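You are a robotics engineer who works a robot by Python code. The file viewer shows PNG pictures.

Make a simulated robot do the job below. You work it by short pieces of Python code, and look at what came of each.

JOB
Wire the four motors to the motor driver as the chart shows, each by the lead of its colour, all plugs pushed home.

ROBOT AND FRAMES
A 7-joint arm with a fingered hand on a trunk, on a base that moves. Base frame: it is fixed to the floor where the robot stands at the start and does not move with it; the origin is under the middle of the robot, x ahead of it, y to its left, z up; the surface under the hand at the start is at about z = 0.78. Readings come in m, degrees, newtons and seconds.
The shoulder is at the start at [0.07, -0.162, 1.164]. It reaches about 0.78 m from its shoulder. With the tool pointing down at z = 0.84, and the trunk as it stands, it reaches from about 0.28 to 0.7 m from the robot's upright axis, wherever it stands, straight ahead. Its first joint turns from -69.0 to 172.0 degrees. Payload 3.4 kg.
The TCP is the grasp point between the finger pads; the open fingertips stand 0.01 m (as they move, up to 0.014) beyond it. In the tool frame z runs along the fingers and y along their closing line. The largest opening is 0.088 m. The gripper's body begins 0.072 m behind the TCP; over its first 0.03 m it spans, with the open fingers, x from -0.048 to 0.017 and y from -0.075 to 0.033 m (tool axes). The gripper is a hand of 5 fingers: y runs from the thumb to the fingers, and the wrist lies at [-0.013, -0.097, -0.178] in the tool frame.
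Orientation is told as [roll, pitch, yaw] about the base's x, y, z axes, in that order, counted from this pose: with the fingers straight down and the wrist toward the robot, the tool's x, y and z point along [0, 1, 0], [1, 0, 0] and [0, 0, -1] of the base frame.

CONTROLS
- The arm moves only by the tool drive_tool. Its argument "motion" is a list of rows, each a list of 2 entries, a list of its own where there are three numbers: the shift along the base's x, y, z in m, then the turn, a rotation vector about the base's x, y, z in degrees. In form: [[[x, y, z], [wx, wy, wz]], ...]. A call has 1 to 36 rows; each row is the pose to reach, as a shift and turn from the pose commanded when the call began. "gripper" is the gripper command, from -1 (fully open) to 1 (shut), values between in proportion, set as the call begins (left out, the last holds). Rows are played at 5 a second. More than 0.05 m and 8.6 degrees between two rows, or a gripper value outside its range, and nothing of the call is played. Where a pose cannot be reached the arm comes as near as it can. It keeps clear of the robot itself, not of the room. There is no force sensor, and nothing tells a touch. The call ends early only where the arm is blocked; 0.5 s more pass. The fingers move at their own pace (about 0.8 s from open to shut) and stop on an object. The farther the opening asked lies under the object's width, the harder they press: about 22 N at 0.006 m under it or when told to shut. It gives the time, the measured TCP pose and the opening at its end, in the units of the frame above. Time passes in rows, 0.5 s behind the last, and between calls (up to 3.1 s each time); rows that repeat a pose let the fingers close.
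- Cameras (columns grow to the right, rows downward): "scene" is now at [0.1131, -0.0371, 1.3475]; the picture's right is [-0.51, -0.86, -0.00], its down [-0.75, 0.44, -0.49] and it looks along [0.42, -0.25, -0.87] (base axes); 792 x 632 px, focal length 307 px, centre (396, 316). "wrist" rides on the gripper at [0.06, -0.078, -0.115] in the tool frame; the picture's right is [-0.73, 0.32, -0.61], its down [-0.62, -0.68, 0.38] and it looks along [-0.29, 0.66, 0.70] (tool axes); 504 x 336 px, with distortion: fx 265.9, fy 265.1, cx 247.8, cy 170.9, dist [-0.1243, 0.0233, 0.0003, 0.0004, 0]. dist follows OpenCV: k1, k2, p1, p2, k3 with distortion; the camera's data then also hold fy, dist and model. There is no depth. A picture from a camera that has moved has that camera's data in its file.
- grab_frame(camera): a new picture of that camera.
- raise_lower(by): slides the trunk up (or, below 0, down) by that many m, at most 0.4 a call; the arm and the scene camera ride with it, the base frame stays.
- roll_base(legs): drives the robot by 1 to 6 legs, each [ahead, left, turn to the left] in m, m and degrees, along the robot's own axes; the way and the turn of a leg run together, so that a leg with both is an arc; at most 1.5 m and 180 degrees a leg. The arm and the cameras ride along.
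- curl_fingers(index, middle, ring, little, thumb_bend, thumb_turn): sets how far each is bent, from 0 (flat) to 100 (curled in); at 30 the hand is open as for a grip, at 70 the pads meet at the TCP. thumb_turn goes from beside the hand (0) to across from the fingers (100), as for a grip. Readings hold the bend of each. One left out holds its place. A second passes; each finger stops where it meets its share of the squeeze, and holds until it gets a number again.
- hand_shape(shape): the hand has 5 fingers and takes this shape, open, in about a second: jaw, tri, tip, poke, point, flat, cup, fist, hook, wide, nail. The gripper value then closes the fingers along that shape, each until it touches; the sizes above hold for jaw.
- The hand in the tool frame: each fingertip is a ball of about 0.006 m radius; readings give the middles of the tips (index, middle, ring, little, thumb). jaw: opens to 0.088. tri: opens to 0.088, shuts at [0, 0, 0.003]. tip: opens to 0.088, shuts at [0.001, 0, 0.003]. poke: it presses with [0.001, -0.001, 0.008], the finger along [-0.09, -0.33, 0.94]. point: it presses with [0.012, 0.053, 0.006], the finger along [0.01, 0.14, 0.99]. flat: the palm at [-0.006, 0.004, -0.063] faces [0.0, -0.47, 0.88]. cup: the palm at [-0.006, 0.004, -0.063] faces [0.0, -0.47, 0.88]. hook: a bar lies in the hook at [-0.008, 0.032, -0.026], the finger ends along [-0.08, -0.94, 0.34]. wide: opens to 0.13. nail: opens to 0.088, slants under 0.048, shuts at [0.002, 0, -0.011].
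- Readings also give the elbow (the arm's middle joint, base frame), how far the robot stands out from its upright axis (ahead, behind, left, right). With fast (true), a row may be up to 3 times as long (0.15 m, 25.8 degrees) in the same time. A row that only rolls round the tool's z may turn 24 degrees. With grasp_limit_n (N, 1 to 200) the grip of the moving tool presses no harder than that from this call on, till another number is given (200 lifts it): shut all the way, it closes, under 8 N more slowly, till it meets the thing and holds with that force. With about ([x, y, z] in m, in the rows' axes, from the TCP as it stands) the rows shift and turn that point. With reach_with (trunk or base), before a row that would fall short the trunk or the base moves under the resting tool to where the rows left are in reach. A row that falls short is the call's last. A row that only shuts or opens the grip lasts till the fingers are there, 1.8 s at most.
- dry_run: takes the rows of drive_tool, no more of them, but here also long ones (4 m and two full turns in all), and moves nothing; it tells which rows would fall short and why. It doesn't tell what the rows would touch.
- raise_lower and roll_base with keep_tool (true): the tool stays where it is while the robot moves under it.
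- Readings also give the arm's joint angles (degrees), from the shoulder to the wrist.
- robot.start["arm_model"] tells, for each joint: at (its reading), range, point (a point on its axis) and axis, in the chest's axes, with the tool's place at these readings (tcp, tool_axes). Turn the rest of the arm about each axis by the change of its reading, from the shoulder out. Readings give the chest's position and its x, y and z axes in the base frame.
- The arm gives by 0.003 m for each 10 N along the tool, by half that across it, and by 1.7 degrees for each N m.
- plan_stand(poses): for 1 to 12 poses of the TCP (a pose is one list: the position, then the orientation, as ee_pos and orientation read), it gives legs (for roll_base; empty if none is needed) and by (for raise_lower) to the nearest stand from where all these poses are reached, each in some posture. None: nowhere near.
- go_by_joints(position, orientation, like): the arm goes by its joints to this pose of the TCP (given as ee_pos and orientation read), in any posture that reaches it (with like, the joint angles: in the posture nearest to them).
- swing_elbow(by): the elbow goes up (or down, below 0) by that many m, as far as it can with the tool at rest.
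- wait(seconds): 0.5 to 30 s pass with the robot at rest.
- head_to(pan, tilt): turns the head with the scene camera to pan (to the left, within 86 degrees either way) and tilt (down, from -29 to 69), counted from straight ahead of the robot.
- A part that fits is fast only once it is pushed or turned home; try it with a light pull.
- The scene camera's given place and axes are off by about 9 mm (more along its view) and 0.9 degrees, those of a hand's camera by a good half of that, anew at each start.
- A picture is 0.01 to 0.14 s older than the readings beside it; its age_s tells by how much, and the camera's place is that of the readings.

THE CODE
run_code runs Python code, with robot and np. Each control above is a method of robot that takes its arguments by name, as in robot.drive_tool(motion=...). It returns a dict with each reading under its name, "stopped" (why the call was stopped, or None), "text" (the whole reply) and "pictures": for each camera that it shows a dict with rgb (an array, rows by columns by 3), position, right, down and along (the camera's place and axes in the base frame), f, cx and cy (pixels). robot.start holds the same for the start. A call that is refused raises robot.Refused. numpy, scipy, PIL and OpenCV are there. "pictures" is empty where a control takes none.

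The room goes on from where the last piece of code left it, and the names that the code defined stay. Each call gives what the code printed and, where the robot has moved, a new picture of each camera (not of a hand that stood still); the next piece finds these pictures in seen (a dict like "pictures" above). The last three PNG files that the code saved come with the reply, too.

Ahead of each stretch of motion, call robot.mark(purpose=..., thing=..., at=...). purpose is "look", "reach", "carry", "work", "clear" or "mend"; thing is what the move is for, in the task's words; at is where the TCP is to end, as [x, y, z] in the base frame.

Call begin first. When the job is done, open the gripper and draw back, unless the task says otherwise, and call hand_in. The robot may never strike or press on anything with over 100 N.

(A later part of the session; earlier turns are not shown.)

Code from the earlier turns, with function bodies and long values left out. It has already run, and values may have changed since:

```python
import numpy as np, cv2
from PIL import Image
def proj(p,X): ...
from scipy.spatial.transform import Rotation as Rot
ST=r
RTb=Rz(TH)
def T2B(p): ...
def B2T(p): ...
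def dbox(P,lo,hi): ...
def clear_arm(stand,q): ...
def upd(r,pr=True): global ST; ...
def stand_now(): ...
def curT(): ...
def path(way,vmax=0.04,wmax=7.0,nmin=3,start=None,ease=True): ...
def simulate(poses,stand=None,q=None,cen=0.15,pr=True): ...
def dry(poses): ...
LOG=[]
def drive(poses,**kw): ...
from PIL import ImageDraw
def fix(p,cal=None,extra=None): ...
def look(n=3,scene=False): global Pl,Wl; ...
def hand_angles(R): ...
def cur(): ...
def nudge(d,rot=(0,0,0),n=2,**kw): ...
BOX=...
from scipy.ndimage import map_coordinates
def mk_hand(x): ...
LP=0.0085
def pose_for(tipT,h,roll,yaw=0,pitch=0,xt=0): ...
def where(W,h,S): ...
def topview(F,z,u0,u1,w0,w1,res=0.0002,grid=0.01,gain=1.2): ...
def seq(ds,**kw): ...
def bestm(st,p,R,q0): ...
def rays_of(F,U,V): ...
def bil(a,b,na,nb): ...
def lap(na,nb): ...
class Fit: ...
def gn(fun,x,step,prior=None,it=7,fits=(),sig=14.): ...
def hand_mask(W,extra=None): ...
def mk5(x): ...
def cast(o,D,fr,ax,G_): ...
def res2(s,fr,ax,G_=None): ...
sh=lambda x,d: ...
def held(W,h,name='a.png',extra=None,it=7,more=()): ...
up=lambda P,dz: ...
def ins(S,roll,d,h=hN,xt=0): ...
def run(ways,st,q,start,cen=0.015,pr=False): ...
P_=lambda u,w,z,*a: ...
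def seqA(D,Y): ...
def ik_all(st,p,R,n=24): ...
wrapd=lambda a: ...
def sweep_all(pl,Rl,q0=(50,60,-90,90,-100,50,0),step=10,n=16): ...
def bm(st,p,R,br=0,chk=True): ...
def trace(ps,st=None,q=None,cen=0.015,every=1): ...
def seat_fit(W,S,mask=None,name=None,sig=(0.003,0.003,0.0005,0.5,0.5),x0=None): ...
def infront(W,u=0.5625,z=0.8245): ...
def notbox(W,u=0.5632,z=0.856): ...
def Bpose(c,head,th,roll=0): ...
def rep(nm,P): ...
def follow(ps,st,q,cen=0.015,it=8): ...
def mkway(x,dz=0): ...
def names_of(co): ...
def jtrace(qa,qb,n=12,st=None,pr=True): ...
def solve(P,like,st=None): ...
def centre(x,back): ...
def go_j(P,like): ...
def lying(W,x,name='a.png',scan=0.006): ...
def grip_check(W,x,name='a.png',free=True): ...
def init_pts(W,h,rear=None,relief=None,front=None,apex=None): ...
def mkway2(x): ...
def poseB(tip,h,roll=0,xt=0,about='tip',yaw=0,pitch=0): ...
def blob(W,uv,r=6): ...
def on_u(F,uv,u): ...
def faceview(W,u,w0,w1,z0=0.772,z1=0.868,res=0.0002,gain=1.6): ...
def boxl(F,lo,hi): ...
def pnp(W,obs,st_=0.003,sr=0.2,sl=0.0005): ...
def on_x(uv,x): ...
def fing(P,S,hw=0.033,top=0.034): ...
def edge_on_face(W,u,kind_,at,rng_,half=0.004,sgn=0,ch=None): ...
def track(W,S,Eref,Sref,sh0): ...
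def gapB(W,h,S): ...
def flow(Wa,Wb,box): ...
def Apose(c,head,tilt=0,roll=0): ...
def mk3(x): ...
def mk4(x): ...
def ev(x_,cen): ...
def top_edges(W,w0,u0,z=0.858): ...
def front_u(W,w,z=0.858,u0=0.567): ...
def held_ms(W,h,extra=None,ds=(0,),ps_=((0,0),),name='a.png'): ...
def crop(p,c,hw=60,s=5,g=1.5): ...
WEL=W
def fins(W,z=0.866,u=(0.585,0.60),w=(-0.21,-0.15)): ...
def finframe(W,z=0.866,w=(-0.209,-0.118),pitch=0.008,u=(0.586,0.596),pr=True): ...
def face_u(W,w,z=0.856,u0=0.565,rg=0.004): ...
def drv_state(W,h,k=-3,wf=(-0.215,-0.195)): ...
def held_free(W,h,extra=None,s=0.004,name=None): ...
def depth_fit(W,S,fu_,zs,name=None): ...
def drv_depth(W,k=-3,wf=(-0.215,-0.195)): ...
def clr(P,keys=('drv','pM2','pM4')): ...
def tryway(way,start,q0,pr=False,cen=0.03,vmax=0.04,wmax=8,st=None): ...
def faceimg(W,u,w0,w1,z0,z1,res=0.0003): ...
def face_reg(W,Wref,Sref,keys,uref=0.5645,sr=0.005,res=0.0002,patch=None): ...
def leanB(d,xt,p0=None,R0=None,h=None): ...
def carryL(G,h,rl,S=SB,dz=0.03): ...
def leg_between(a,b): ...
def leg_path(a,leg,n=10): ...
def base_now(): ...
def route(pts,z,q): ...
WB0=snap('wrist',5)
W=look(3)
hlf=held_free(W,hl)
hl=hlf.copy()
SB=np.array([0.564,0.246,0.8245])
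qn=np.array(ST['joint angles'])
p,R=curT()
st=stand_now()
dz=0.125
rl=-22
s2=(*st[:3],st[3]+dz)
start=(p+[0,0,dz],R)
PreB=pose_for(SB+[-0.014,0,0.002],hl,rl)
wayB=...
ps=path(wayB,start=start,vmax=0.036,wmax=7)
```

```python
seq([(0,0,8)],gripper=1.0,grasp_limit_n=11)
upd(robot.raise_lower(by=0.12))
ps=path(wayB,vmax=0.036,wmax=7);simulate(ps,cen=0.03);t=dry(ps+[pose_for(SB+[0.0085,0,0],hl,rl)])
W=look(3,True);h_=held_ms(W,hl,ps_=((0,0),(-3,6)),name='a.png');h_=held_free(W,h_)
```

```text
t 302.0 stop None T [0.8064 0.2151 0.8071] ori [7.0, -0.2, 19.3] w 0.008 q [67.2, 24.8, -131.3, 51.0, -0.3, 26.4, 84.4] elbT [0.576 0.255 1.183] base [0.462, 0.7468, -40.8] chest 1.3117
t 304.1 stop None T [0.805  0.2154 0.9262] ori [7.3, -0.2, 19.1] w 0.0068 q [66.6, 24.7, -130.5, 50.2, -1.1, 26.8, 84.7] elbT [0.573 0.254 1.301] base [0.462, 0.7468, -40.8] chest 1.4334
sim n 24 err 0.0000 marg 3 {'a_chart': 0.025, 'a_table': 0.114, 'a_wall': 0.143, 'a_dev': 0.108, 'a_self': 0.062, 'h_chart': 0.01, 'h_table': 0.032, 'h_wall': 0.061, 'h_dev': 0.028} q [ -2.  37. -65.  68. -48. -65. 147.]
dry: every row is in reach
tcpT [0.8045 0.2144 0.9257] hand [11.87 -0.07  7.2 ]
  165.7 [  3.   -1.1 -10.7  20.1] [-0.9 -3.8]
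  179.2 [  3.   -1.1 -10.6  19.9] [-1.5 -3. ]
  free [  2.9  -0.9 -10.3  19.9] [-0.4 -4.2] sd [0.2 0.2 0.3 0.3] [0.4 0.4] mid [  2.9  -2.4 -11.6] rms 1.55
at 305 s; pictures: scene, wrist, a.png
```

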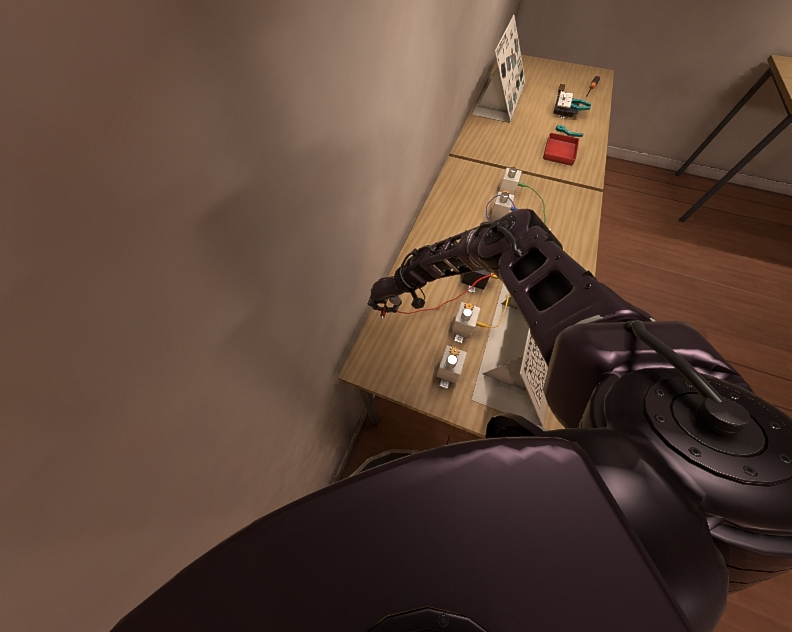

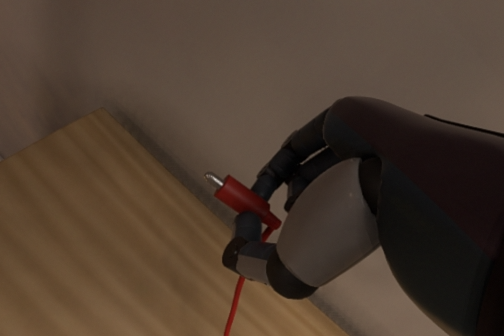

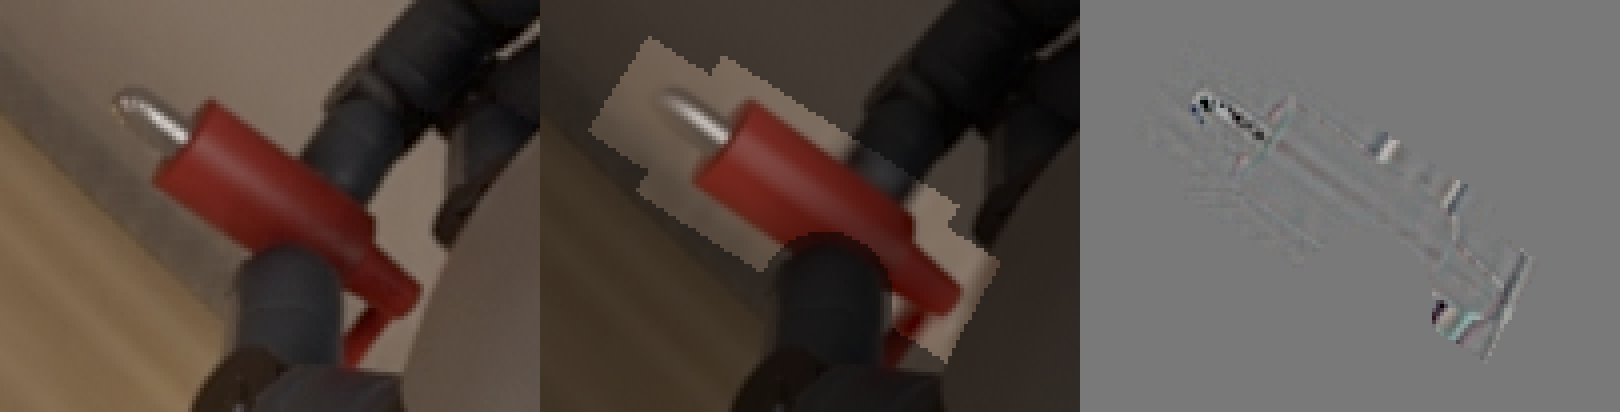

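```python
hl=h_
ps=path(wayB[:3]+[P_(0.578,0.14,0.942,-87,-12,2)],vmax=0.036,wmax=7);drive(ps)
qn=np.array(ST['joint angles']);print({k:round(float(v),3) for k,v in clear_arm(stand_now(),qn).items()})
W=look(3,True);Image.fromarray(crop(Pl,(470,320),90,6,1.3)).save('a.png')
```

```text
t 308.5 stop None T [0.5777 0.1433 0.9427] ori [2.0, -12.4, -79.5] w 0.0068 q [41.0, 58.5, -99.5, 97.1, -7.7, -66.3, 130.5] elbT [0.375 0.265 1.289] base [0.462, 0.7468, -40.8] chest 1.4322
{'chart': 0.045, 'table': 0.266, 'wall': 0.299, 'dev': 0.152, 'self': 0.106}
tcpT [0.5771 0.1419 0.9422] hand [-86.45 -12.39   1.91]
at 309 s; pictures: scene, wrist, a.png
```

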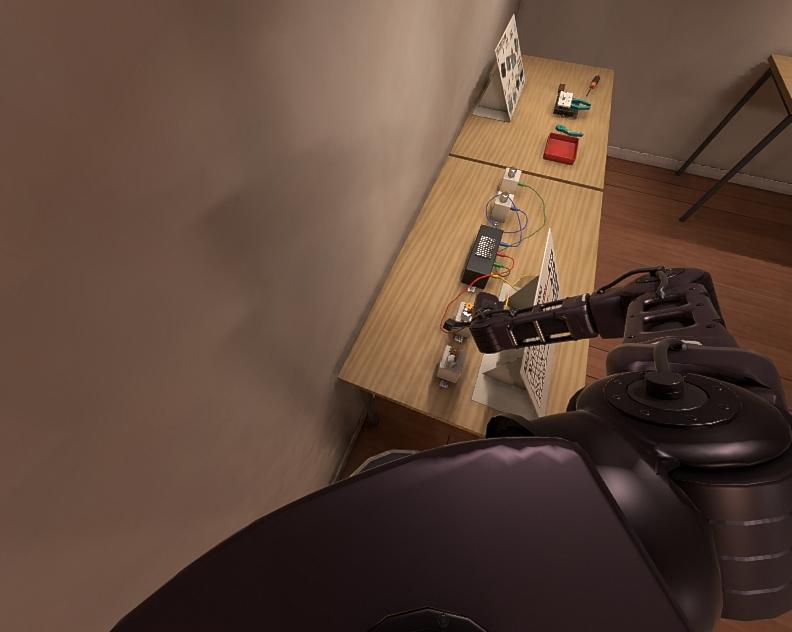

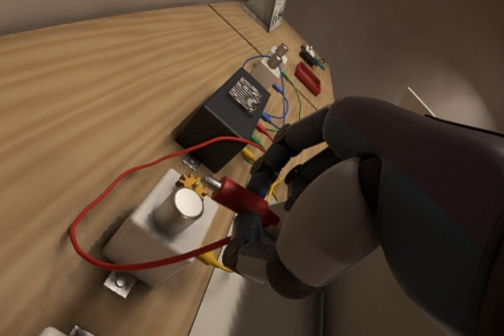

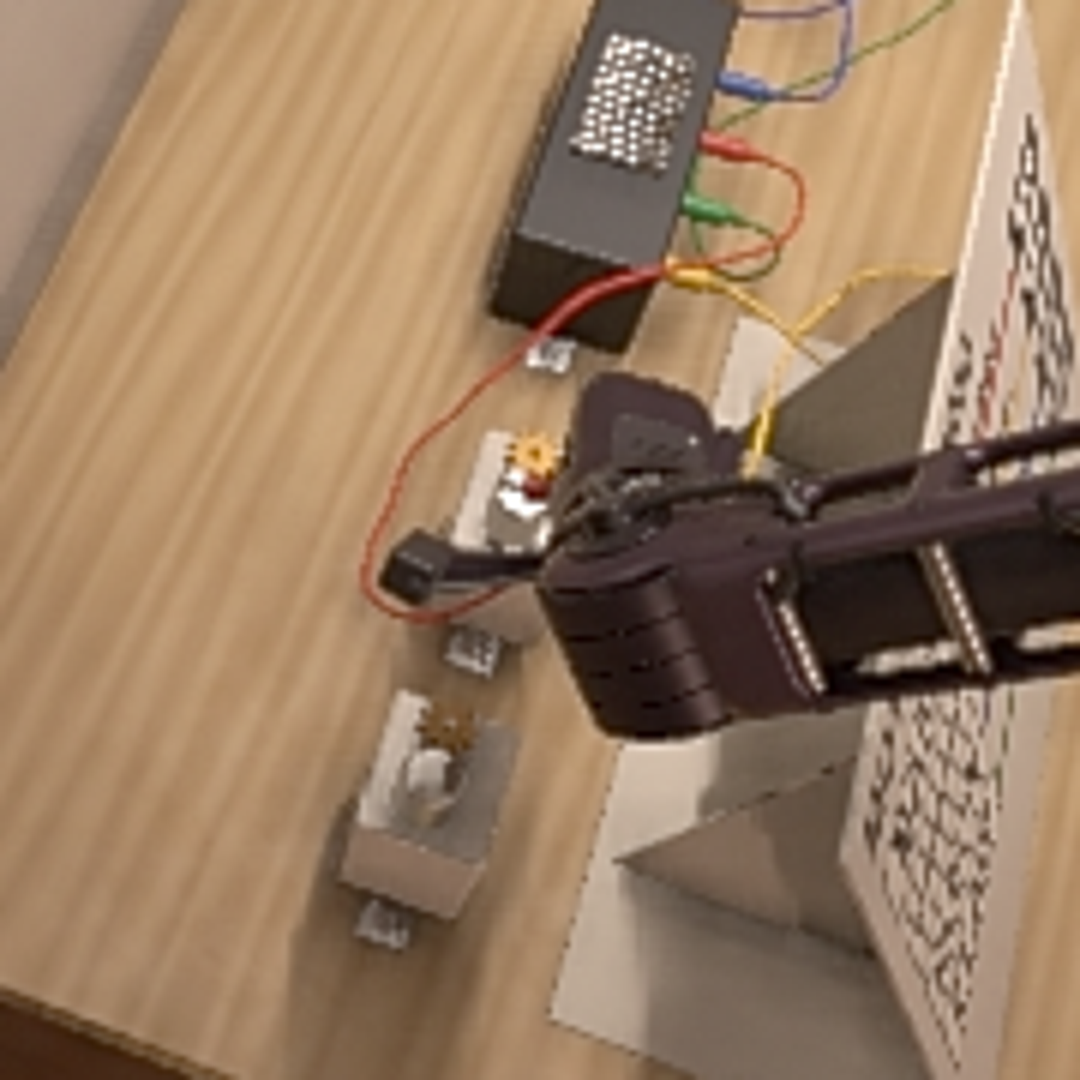

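```python
h_=held_ms(W,hl,ps_=((0,0),(-3,6)),name='a.png');hl2=held_free(W,h_)
rl=-22;PreB=pose_for(SB+[-0.013,0,0.001],hl2,rl);print(PreB[0],hand_angles(PreB[1]))
way=[P_(0.558,0.212,0.912,-88,-14,2),P_(0.534,0.243,0.878,-89,-18,3),(PreB[0]+[0.001,0.003,0.025],PreB[1]),PreB]
ps=path(way,vmax=0.024,wmax=6);trace(ps,cen=0.02,every=1);dry(ps)
print([round(1000*min(dbox(np.array([x[0]+x[1]@(mk_hand(hl2)[0]+LP*mk_hand(hl2)[1])]),*b)[0] for b in BOX.values())) for x in ps])
Image.fromarray(topview(fix(W),0.858,0.5,0.7,-0.1,0.25,res=0.0003,grid=0.02)).save('b.png')
```

```text
532.9 [  3.8  -1.6 -11.   20.5] [-8.1 -1.6]
  558.2 [  3.8  -1.6 -11.1  20.5] [-8.1 -1.1]
  free [  3.7  -1.5 -10.8  20.4] [-8.  -1.8] sd [0.2 0.2 0.3 0.2] [0.3 0.3] mid [  3.8  -2.8 -10.5] rms 2.51
[0.5185 0.241  0.8157] [-96.7806 -21.7243   4.6518]
0 [0.576 0.153 0.94 ] [38, 58, -97, 98, -9, -68, 130] m13 e0.000 arm ch42 dev148 self105 | hand ch48 dev51 tab161 wall254
1 [0.572 0.173 0.933] [34, 57, -96, 100, -12, -71, 132] m10 e0.000 arm ch35 dev143 self104 | hand ch43 dev39 tab154 wall257
2 [0.567 0.191 0.925] [30, 57, -94, 100, -15, -74, 133] m7 e0.000 arm ch27 dev140 self103 | hand ch37 dev33 tab145 wall262
3 [0.56  0.207 0.916] [26, 55, -92, 100, -18, -75, 134] m6 e0.000 arm ch20 dev137 self101 | hand ch32 dev28 tab136 wall268
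4 [0.553 0.222 0.905] [21, 54, -89, 99, -22, -77, 135] m4 e0.000 arm ch17 dev135 self99 | hand ch31 dev27 tab124 wall275
5 [0.543 0.237 0.892] [16, 52, -87, 97, -26, -78, 137] m3 e0.000 arm ch20 dev134 self97 | hand ch37 dev31 tab110 wall286
6 [0.533 0.243 0.876] [11, 50, -84, 92, -31, -78, 139] m3 e0.000 arm ch25 dev130 self93 | hand ch29 dev30 tab94 wall294
7 [0.524 0.244 0.858] [7, 45, -79, 85, -33, -78, 143] m3 e0.000 arm ch34 dev120 self86 | hand ch20 dev29 tab74 wall295
8 [0.519 0.244 0.838] [4, 40, -75, 77, -35, -77, 145] m4 e0.000 arm ch38 dev110 self78 | hand ch19 dev31 tab53 wall293
9 [0.519 0.242 0.823] [3, 37, -72, 71, -38, -73, 146] m8 e0.000 arm ch40 dev103 self73 | hand ch16 dev32 tab38 wall294
10 [0.518 0.241 0.816] [2, 36, -69, 68, -40, -71, 146] m10 e0.000 arm ch42 dev99 self70 | hand ch14 dev32 tab31 wall294
dry: every row is in reach
[65, 55, 40, 28, 17, 10, 19, 11, 12, 13, 13]
at 309 s; pictures: scene, wrist, a.png, b.png
```

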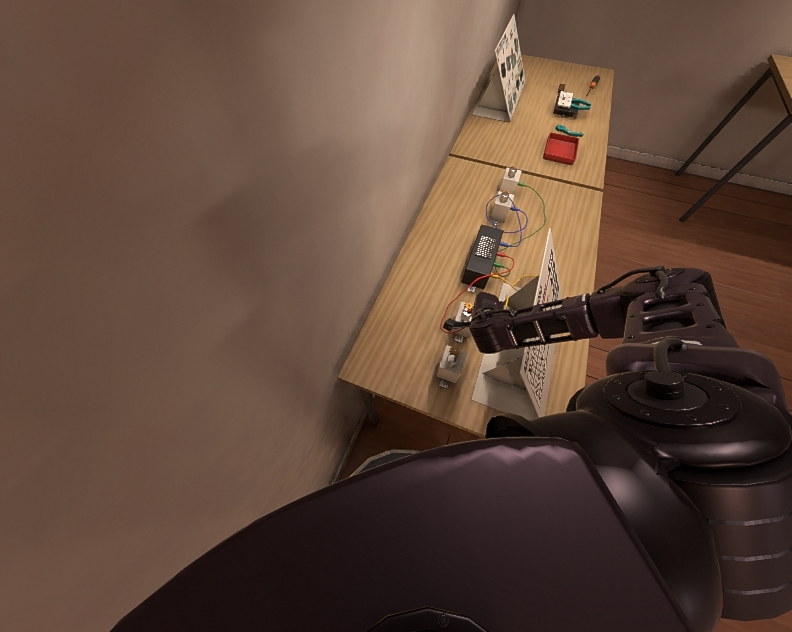

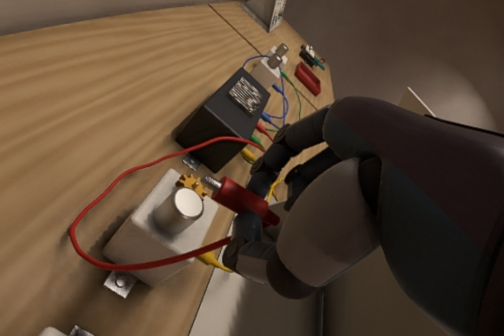

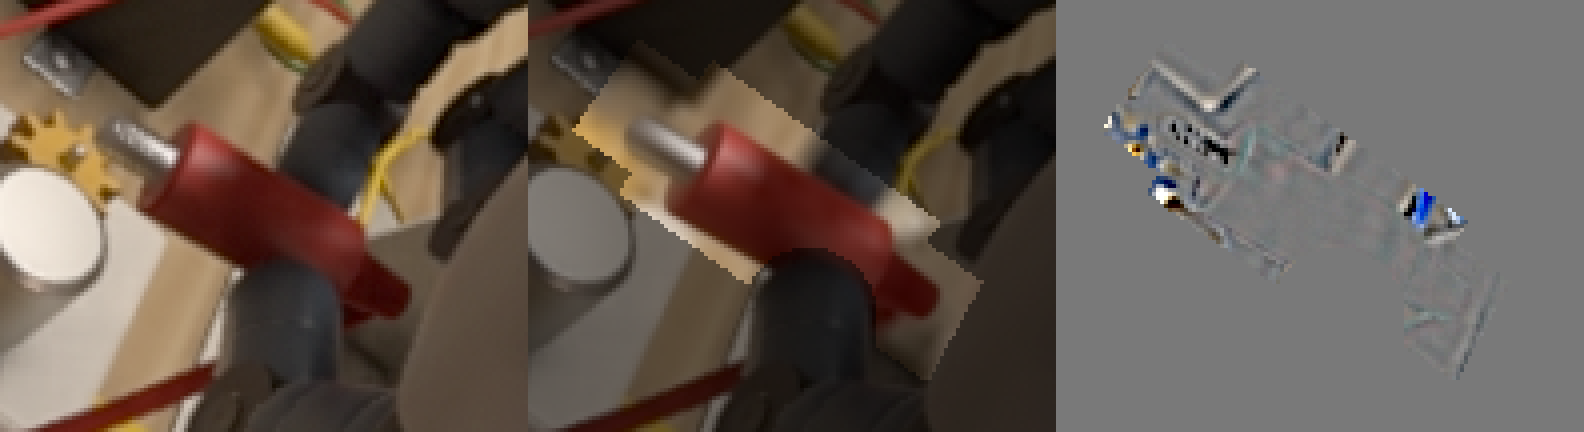

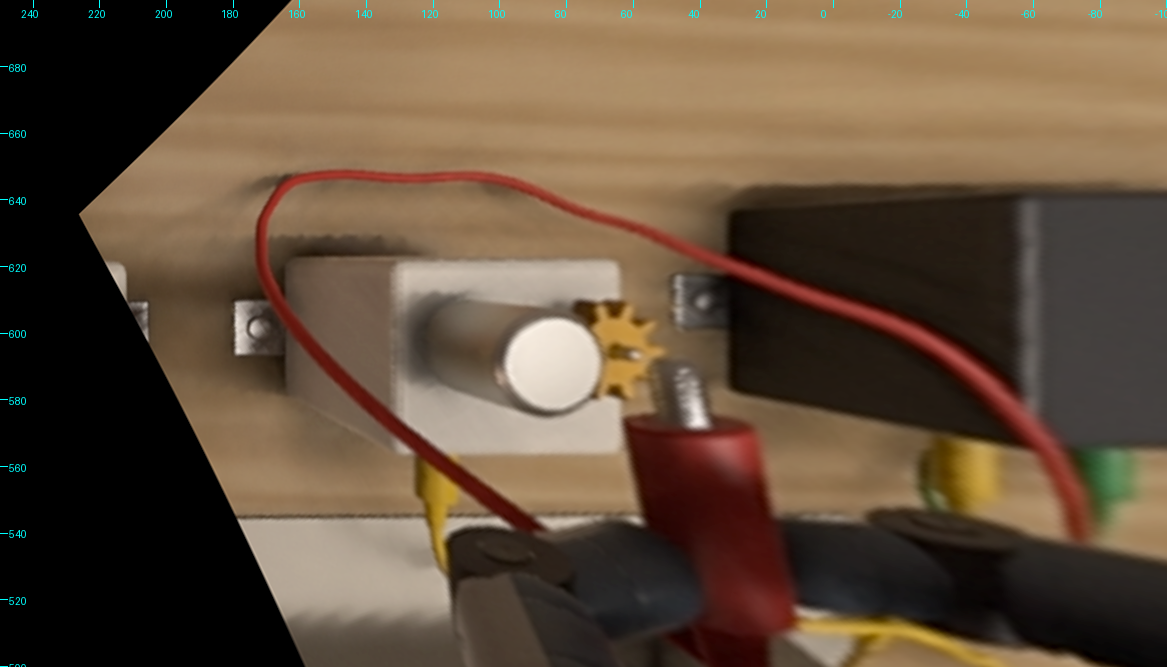

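```python
SB=np.array([0.564,0.2448,0.8245]);PreB=pose_for(SB+[-0.013,0,0.001],hl2,rl)
way=[P_(0.562,0.213,0.912,-88,-14,2),P_(0.535,0.243,0.879,-90,-18,3),(PreB[0]+[0.001,0.003,0.025],PreB[1]),PreB]
ps=path(way,vmax=0.024,wmax=6);drive(ps);cmd=ps[-1]
W=look(4,True);WB1=W;print(ST['fingertips'],'short',(cmd[0]-curT()[0])*1000,B2T(fix(W)['position']))
h_=held_ms(W,hl2,ps_=((0,0),(3,-3),(-3,4)),name='a.png');hl3=held_free(W,h_);where(W,h_,SB);where(W,hl3,SB)
Image.fromarray(W['rgb']).resize((1512,1008),Image.LANCZOS).save('b.png')
Image.fromarray(crop(Pl,(470,350),70,7,1.3)).save('c.png')
```

```text
t 311.2 stop None T [0.5198 0.2374 0.8174] ori [5.1, -21.4, -91.1] w 0.0062 q [7.5, 37.5, -79.1, 69.0, -34.3, -73.5, 149.8] elbT [0.385 0.38  1.173] base [0.462, 0.7468, -40.8] chest 1.4314
tcpT [0.5188 0.2372 0.8164] hand [-96.67 -21.42   4.62]
[[0.0044, 0.0067, -0.0091], [-0.0072, -0.0024, -0.0483], [-0.0211, -0.0034, -0.0548], [-0.0309, -0.0049, -0.0592], [0.0023, -0.0115, -0.0112]] short [-0.2589  2.5981 -0.7154] [0.5811 0.3404 0.8949]
  370.2 [  3.4  -1.4 -10.8  20.2] [-12.2  -2.9]
  370.6 [  3.3  -1.1 -10.3  20. ] [-11.9  -3.3]
  371.5 [  3.4  -1.5 -10.9  20.2] [-12.3  -2.8]
  free [  3.3  -1.5 -10.9  20.2] [-12.1  -3. ] sd [0.2 0.2 0.2 0.2] [0.3 0.3] mid [  3.4  -2.4 -10.1] rms 2.02
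tip-S mm [-13.5  -0.9   0.4] yaw 3.6 pitch -2.6
tip-S mm [-13.5  -0.9   0.4] yaw 3.4 pitch -2.7
at 311 s; pictures: scene, wrist, a.png, b.png, c.png
```

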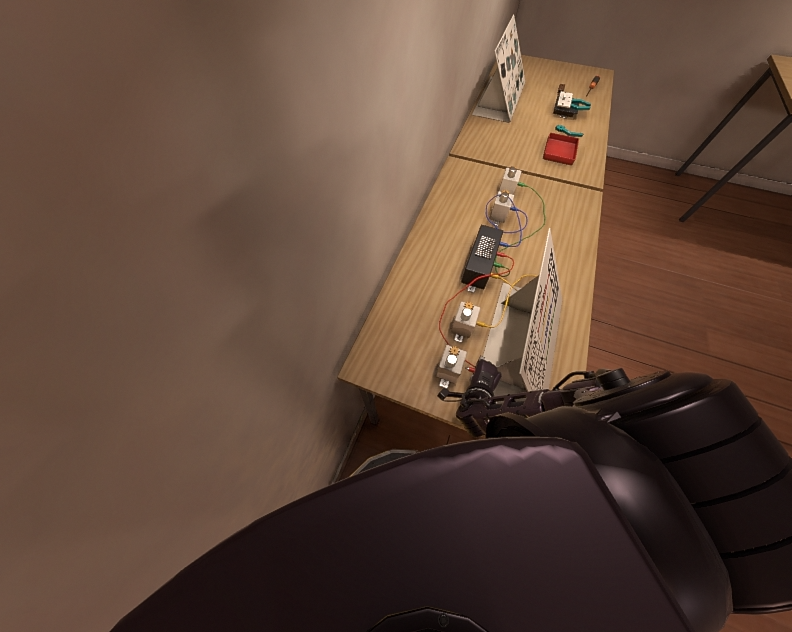

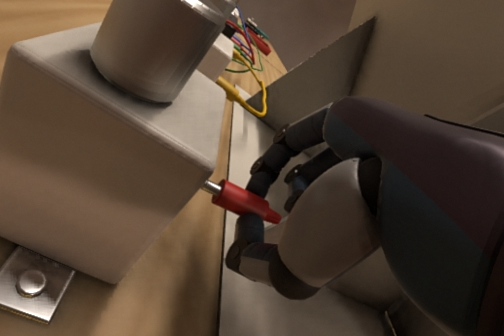

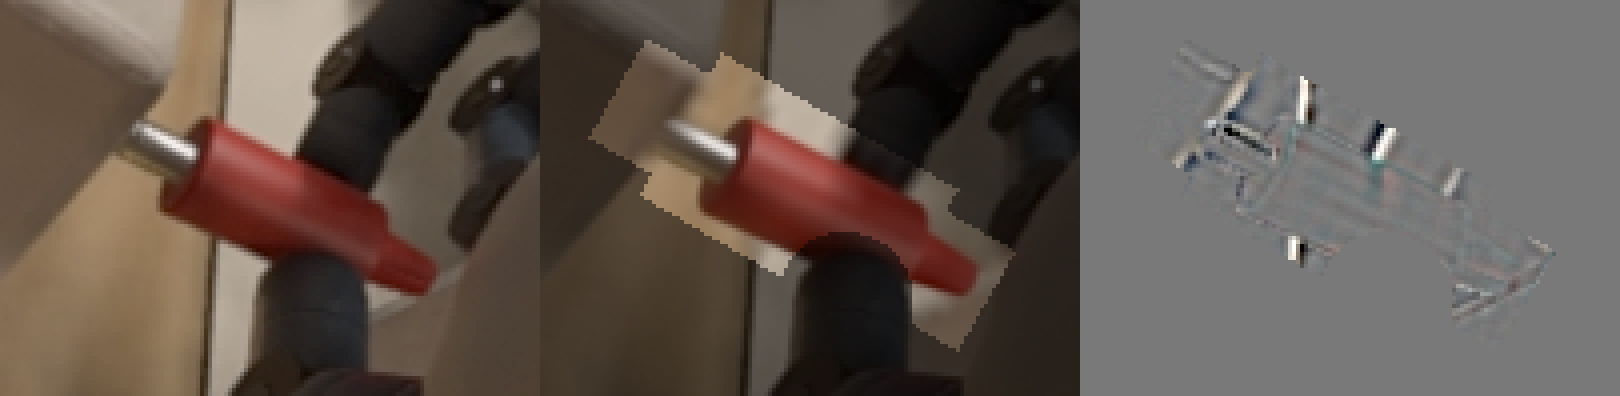

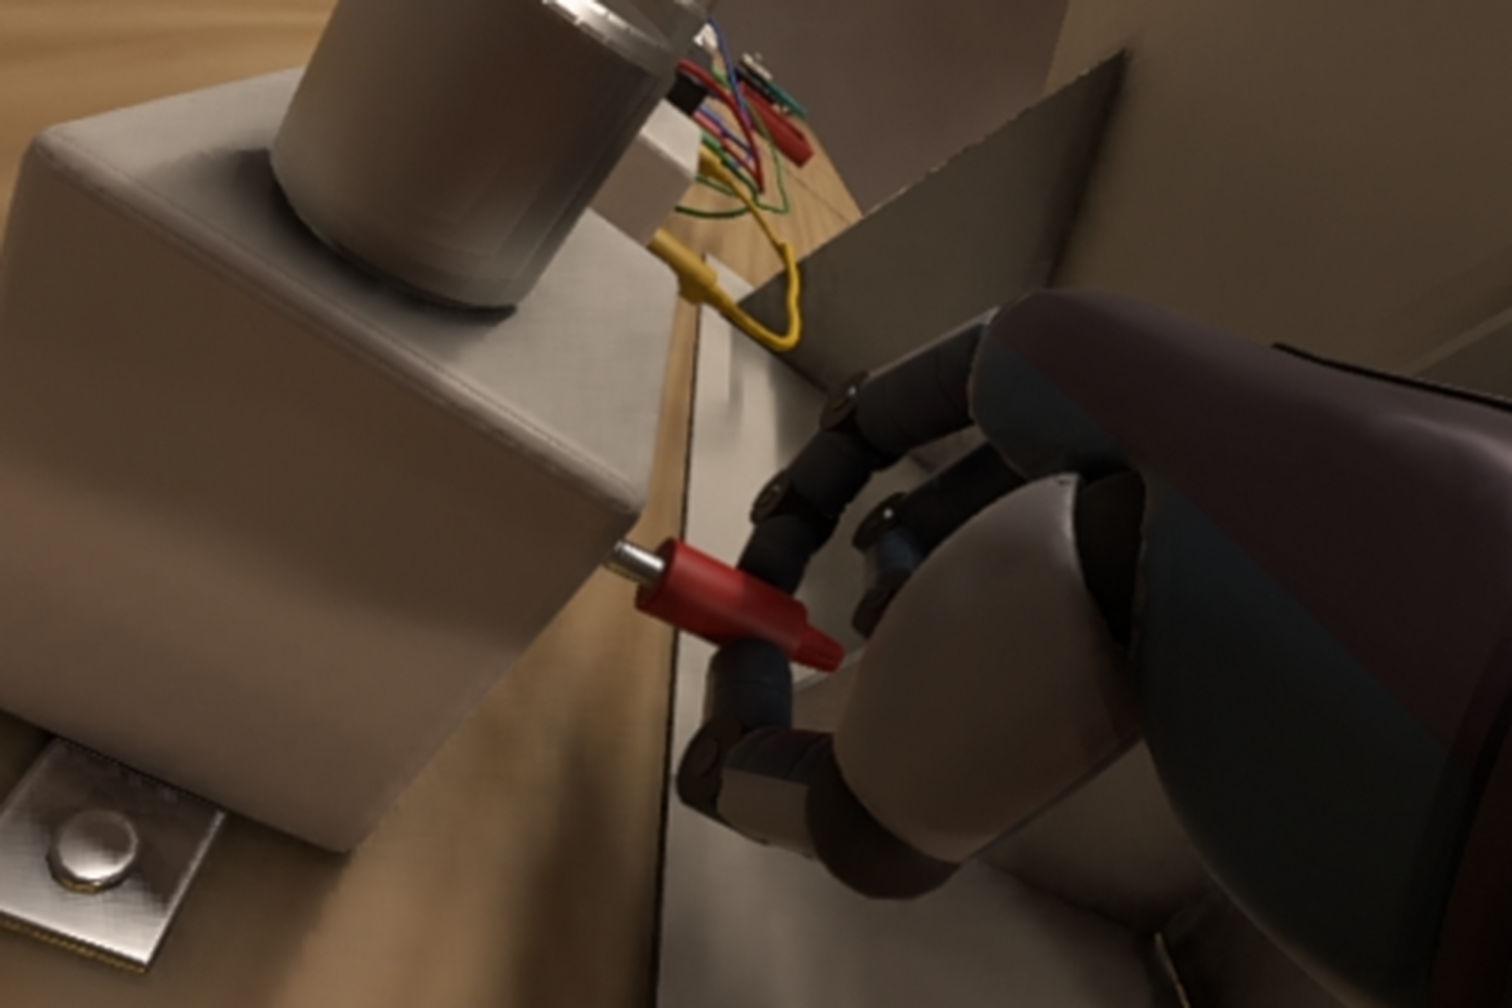

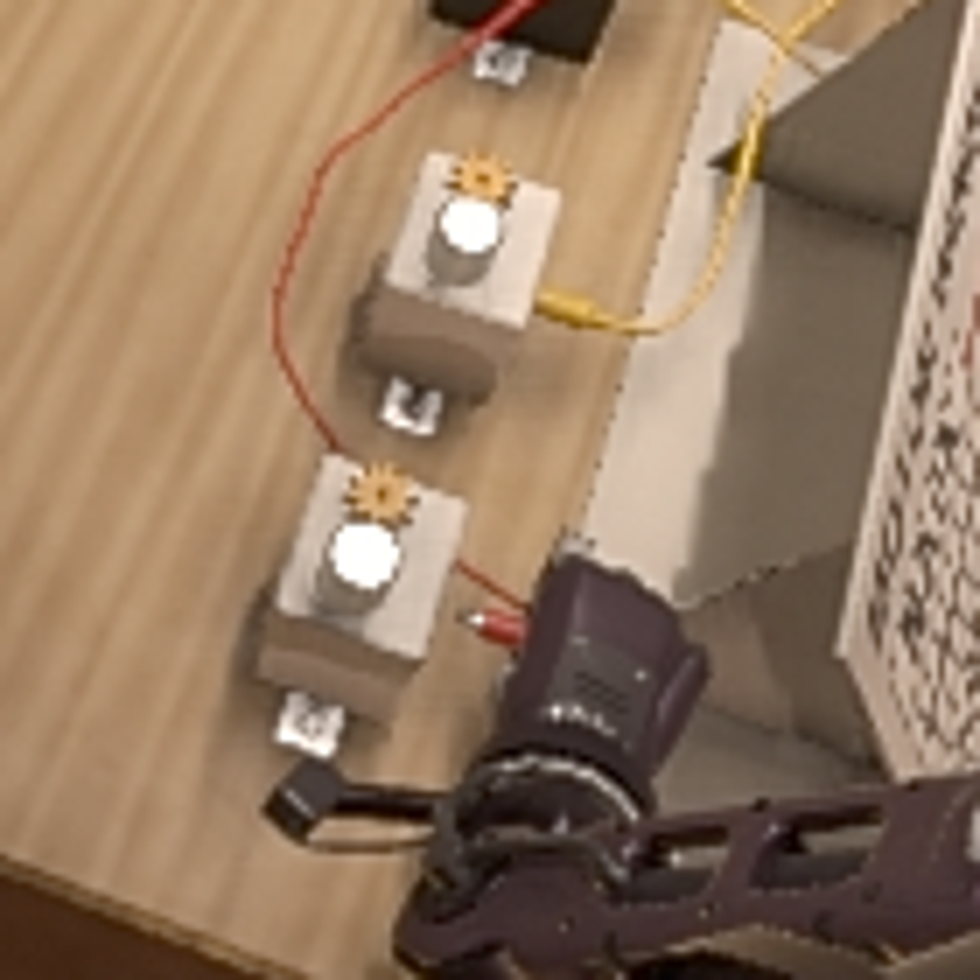

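```python
def sideview(W,w,u0,u1,z0=0.77,z1=0.87,res=0.0001,gain=1.6):
    F=fix(W);Ug,Zg=np.meshgrid(np.arange(u1,u0,-res),np.arange(z1,z0,-res));uv=proj(F,np.stack([Ug,0*Ug+w,Zg],-1)@RTb.T).astype(np.float32)
    im=cv2.remap(W['rgb'],uv[...,0],uv[...,1],cv2.INTER_CUBIC);I=Image.fromarray((255*(im/255.)**(1/gain)).astype(np.uint8));D=ImageDraw.Draw(I)
    for u in np.arange(np.ceil(u0*100)/100,u1,0.01):x=(u1-u)/res;D.line([x,0,x,8],fill=(0,255,255));D.text((x-12,9),'%d'%round(u*1000),fill=(0,255,255))
    for z in np.arange(0.78,z1,0.01):y=(z1-z)/res;D.line([0,y,10,y],fill=(0,255,255));D.text((12,y-5),'%d'%round(z*1000),fill=(0,255,255))
    return np.array(I)
Image.fromarray(sideview(WB1,0.2783,0.545,0.635)).save('a.png')
Image.fromarray(topview(fix(WB1),0.858,0.55,0.635,0.195,0.29,res=0.0001,gain=1.6)).save('b.png')
Image.fromarray(np.hstack([faceview(WB0,0.5615,0.20,0.29,res=0.00013),faceview(LOG[75][1],0.567,-0.62,-0.53,res=0.00013)])).save('c.png')
```

```text
at 311 s; pictures: a.png, b.png, c.png
```

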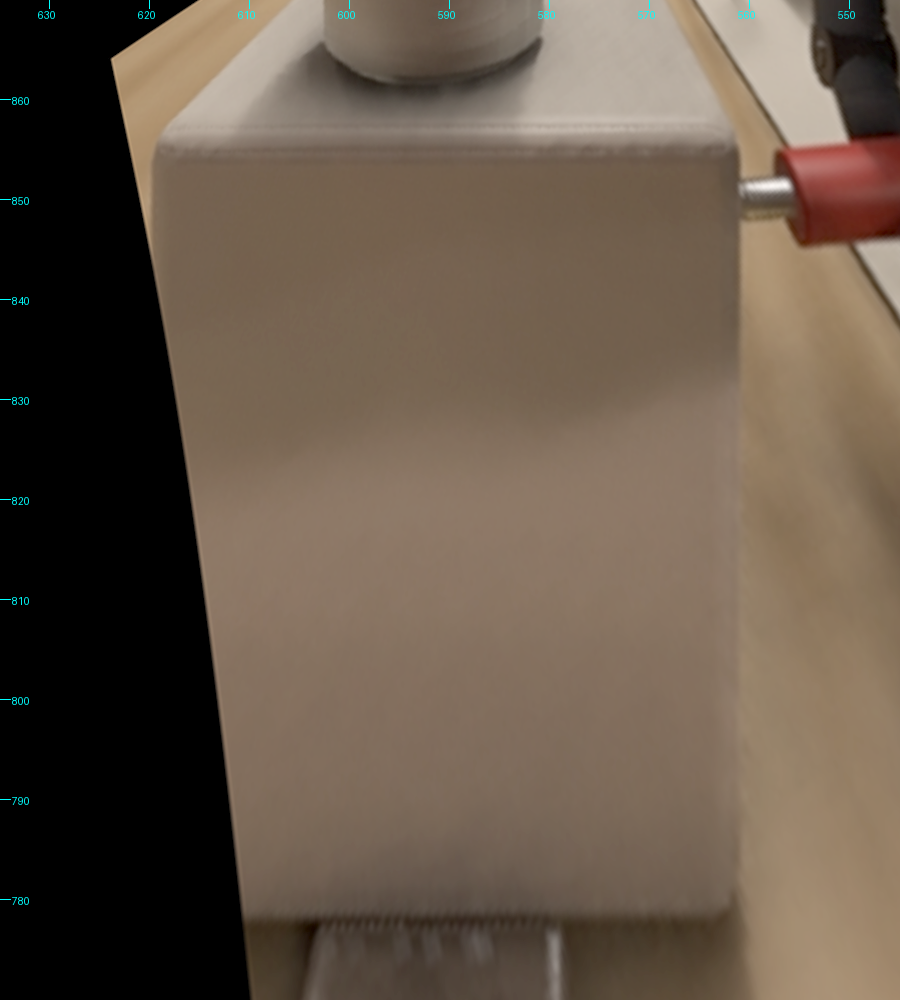

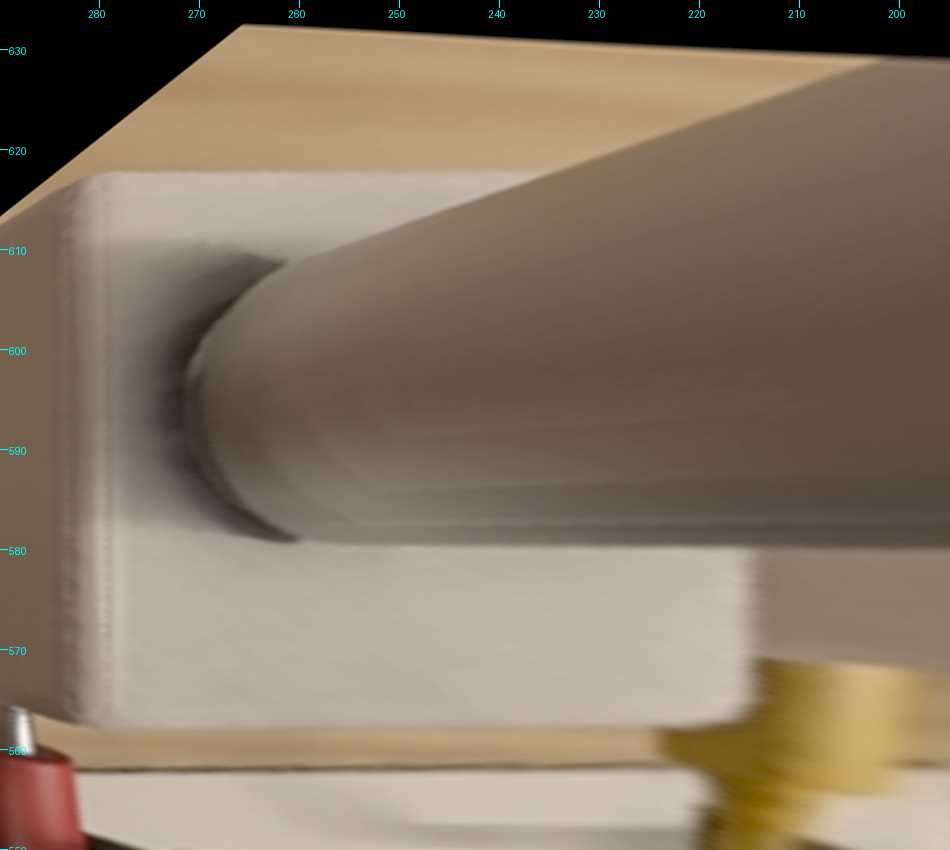

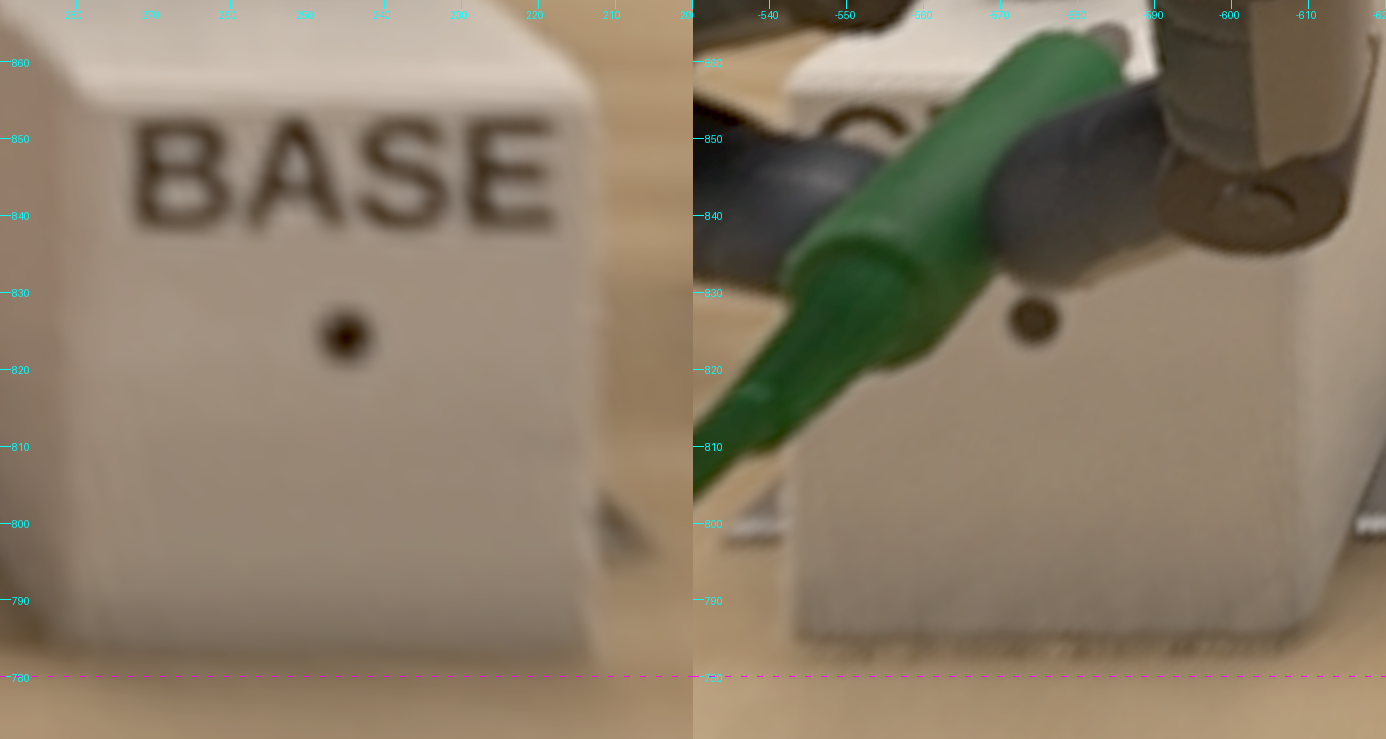

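```python
def box_edge(dims,name):
    """housing frame: origin on the face at the hole, x=+u. returns axis end points of a rounded edge"""
    Wd,Dp,Ht,Hb,r=dims;X={'f':r,'b':Dp-r};Y={'l':Wd/2-r,'r':-Wd/2+r};Z={'t':Ht-r,'d':-Hb+r}
    lo=[r,Y['r'],Z['d']];hi=[Dp-r,Y['l'],Z['t']]
    for c in name:
        for k,Dk in enumerate((X,Y,Z)):
            if c in Dk:lo[k]=hi[k]=Dk[c]
    return np.array(lo),np.array(hi)
def sil_pts(c,S,dims,name,t):
    a,b=box_edge(dims,name);A=S+a+np.outer(t,b-a);e=(b-a)/np.linalg.norm(b-a);v=A-c;v-=np.outer(v@e,e);d=np.linalg.norm(v,axis=1,keepdims=True);v/=d
    n=np.cross(e,v);mid=S+[dims[1]/2,0,(dims[2]-dims[3])/2];n*=np.sign(((A-mid)*n).sum(1))[:,None];r=dims[4]
    return A+r*(n*np.sqrt(1-(r/d)**2)-v*r/d),n
def meas_edges(W,S,dims,spec,rg=0.003):
    F=fix(W);c=B2T(F['position']);im=W['rgb'].astype(float);out=[]
    for name,(t0,t1) in spec.items():
        for ta,tb in ((t0,(t0+t1)/2),((t0+t1)/2,t1)):
            t=np.linspace(ta,tb,14);Pp,n=sil_pts(c,S,dims,name,t);s=np.arange(-rg,rg,0.00005)
            uv=proj(F,(Pp[:,None]+s[None,:,None]*n[:,None])@RTb.T)
            pr=np.stack([map_coordinates(im[...,k],[uv[...,1],uv[...,0]],order=3).mean(0) for k in range(3)],1)
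            g=np.gradient(pr,axis=0);g=np.sqrt((g**2).sum(1)+6*(g[:,0]-g[:,2])**2);i=g[4:-4].argmax()+4
            px=np.linalg.norm(uv[7,-1]-uv[7,0])/len(s);wg=np.clip(g-0.6*g[i],0,None)*(np.abs(np.arange(len(s))-i)*px<1.3);s0=(wg*s).sum()/wg.sum()
            X=(Pp+s0*n).mean(0);out.append((name,(ta+tb)/2,(X-c)/np.linalg.norm(X-c),px/0.00005,g[i]/px))
    return c,out
def edge_res(c,obs,S,dims,rv):
    o=[];Rr=Rot.from_rotvec(rv)
    for name,t,d,pxm,g in obs:
        Pp,n=sil_pts(c,S,dims,name,np.array([t]));d=Rr.apply(d);v=Pp[0]-c;o.append(((d*(v@d)-v)@n[0])*pxm)
    return np.array(o)
def draw_box(W,S,dims,spec,c0,hw,s=4):
    F=fix(W);c=B2T(F['position']);im=crop(W,c0,hw,s,1.5);I=Image.fromarray(im);D=ImageDraw.Draw(I);o=np.array([max(0,c0[0]-hw),max(0,c0[1]-hw)])
    for name,(t0,t1) in spec.items():
        uv=(proj(F,sil_pts(c,S,dims,name,np.linspace(t0,t1,9))[0]@RTb.T)-o+0.5)*s
        for x,y in uv:D.ellipse([x-1.5,y-1.5,x+1.5,y+1.5],fill=(0,255,255))
        D.text(tuple(uv[4]+4),name,fill=(255,255,0))
    x,y=(proj(F,T2B(S))-o+0.5)*s;D.ellipse([x-3,y-3,x+3,y+3],outline=(255,0,255));return I
dims0=np.array([0.067,0.057,0.033,0.0425,0.0022])
VW={'B1':(WB1,np.array([0.5615,0.2467,0.8245]),{'fl':(0.05,0.75),'bl':(0.9,1.0),'ft':(0.35,0.95),'bt':(0.5,0.95),'rt':(0.03,0.22),'ld':(0.02,0.24)},(150,150),150),
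 'EL':(WEL,np.array([0.5678,-0.4243,0.8243]),{'lt':(0.05,0.5),'rt':(0.45,0.95),'bt':(0.05,0.35),'ft':(0.05,0.3)},(130,140),130),
 'E90':(LOG[90][1],np.array([0.566,-0.4238,0.8245]),{'lt':(0.05,0.3),'rt':(0.05,0.2),'fl':(0.1,0.6),'fr':(0.1,0.7)},(130,140),130),
 'C75':(LOG[75][1],np.array([0.5665,-0.5746,0.8265]),{'fl':(0.05,0.55),'fd':(0.05,0.95),'rd':(0.05,0.3)},(210,220),110),
 'B0':(WB0,np.array([0.5615,0.245,0.8242]),{'fr':(0.3,0.8),'rt':(0.02,0.2),'bl':(0.4,0.95),'bt':(0.7,0.95),'fd':(0.05,0.95)},(125,275),60)}
ims=[draw_box(v[0],v[1],dims0,v[2],v[3],v[4],s=4 if v[4]<100 else 2) for v in VW.values()]
I=Image.new('RGB',(1700,1100));x=0
for k,im in enumerate(ims):I.paste(im,((0,600,1130,0,600)[k],(0,0,0,600,600)[k]))
I.save('a.png')
```

```text
at 311 s; pictures: a.png
```

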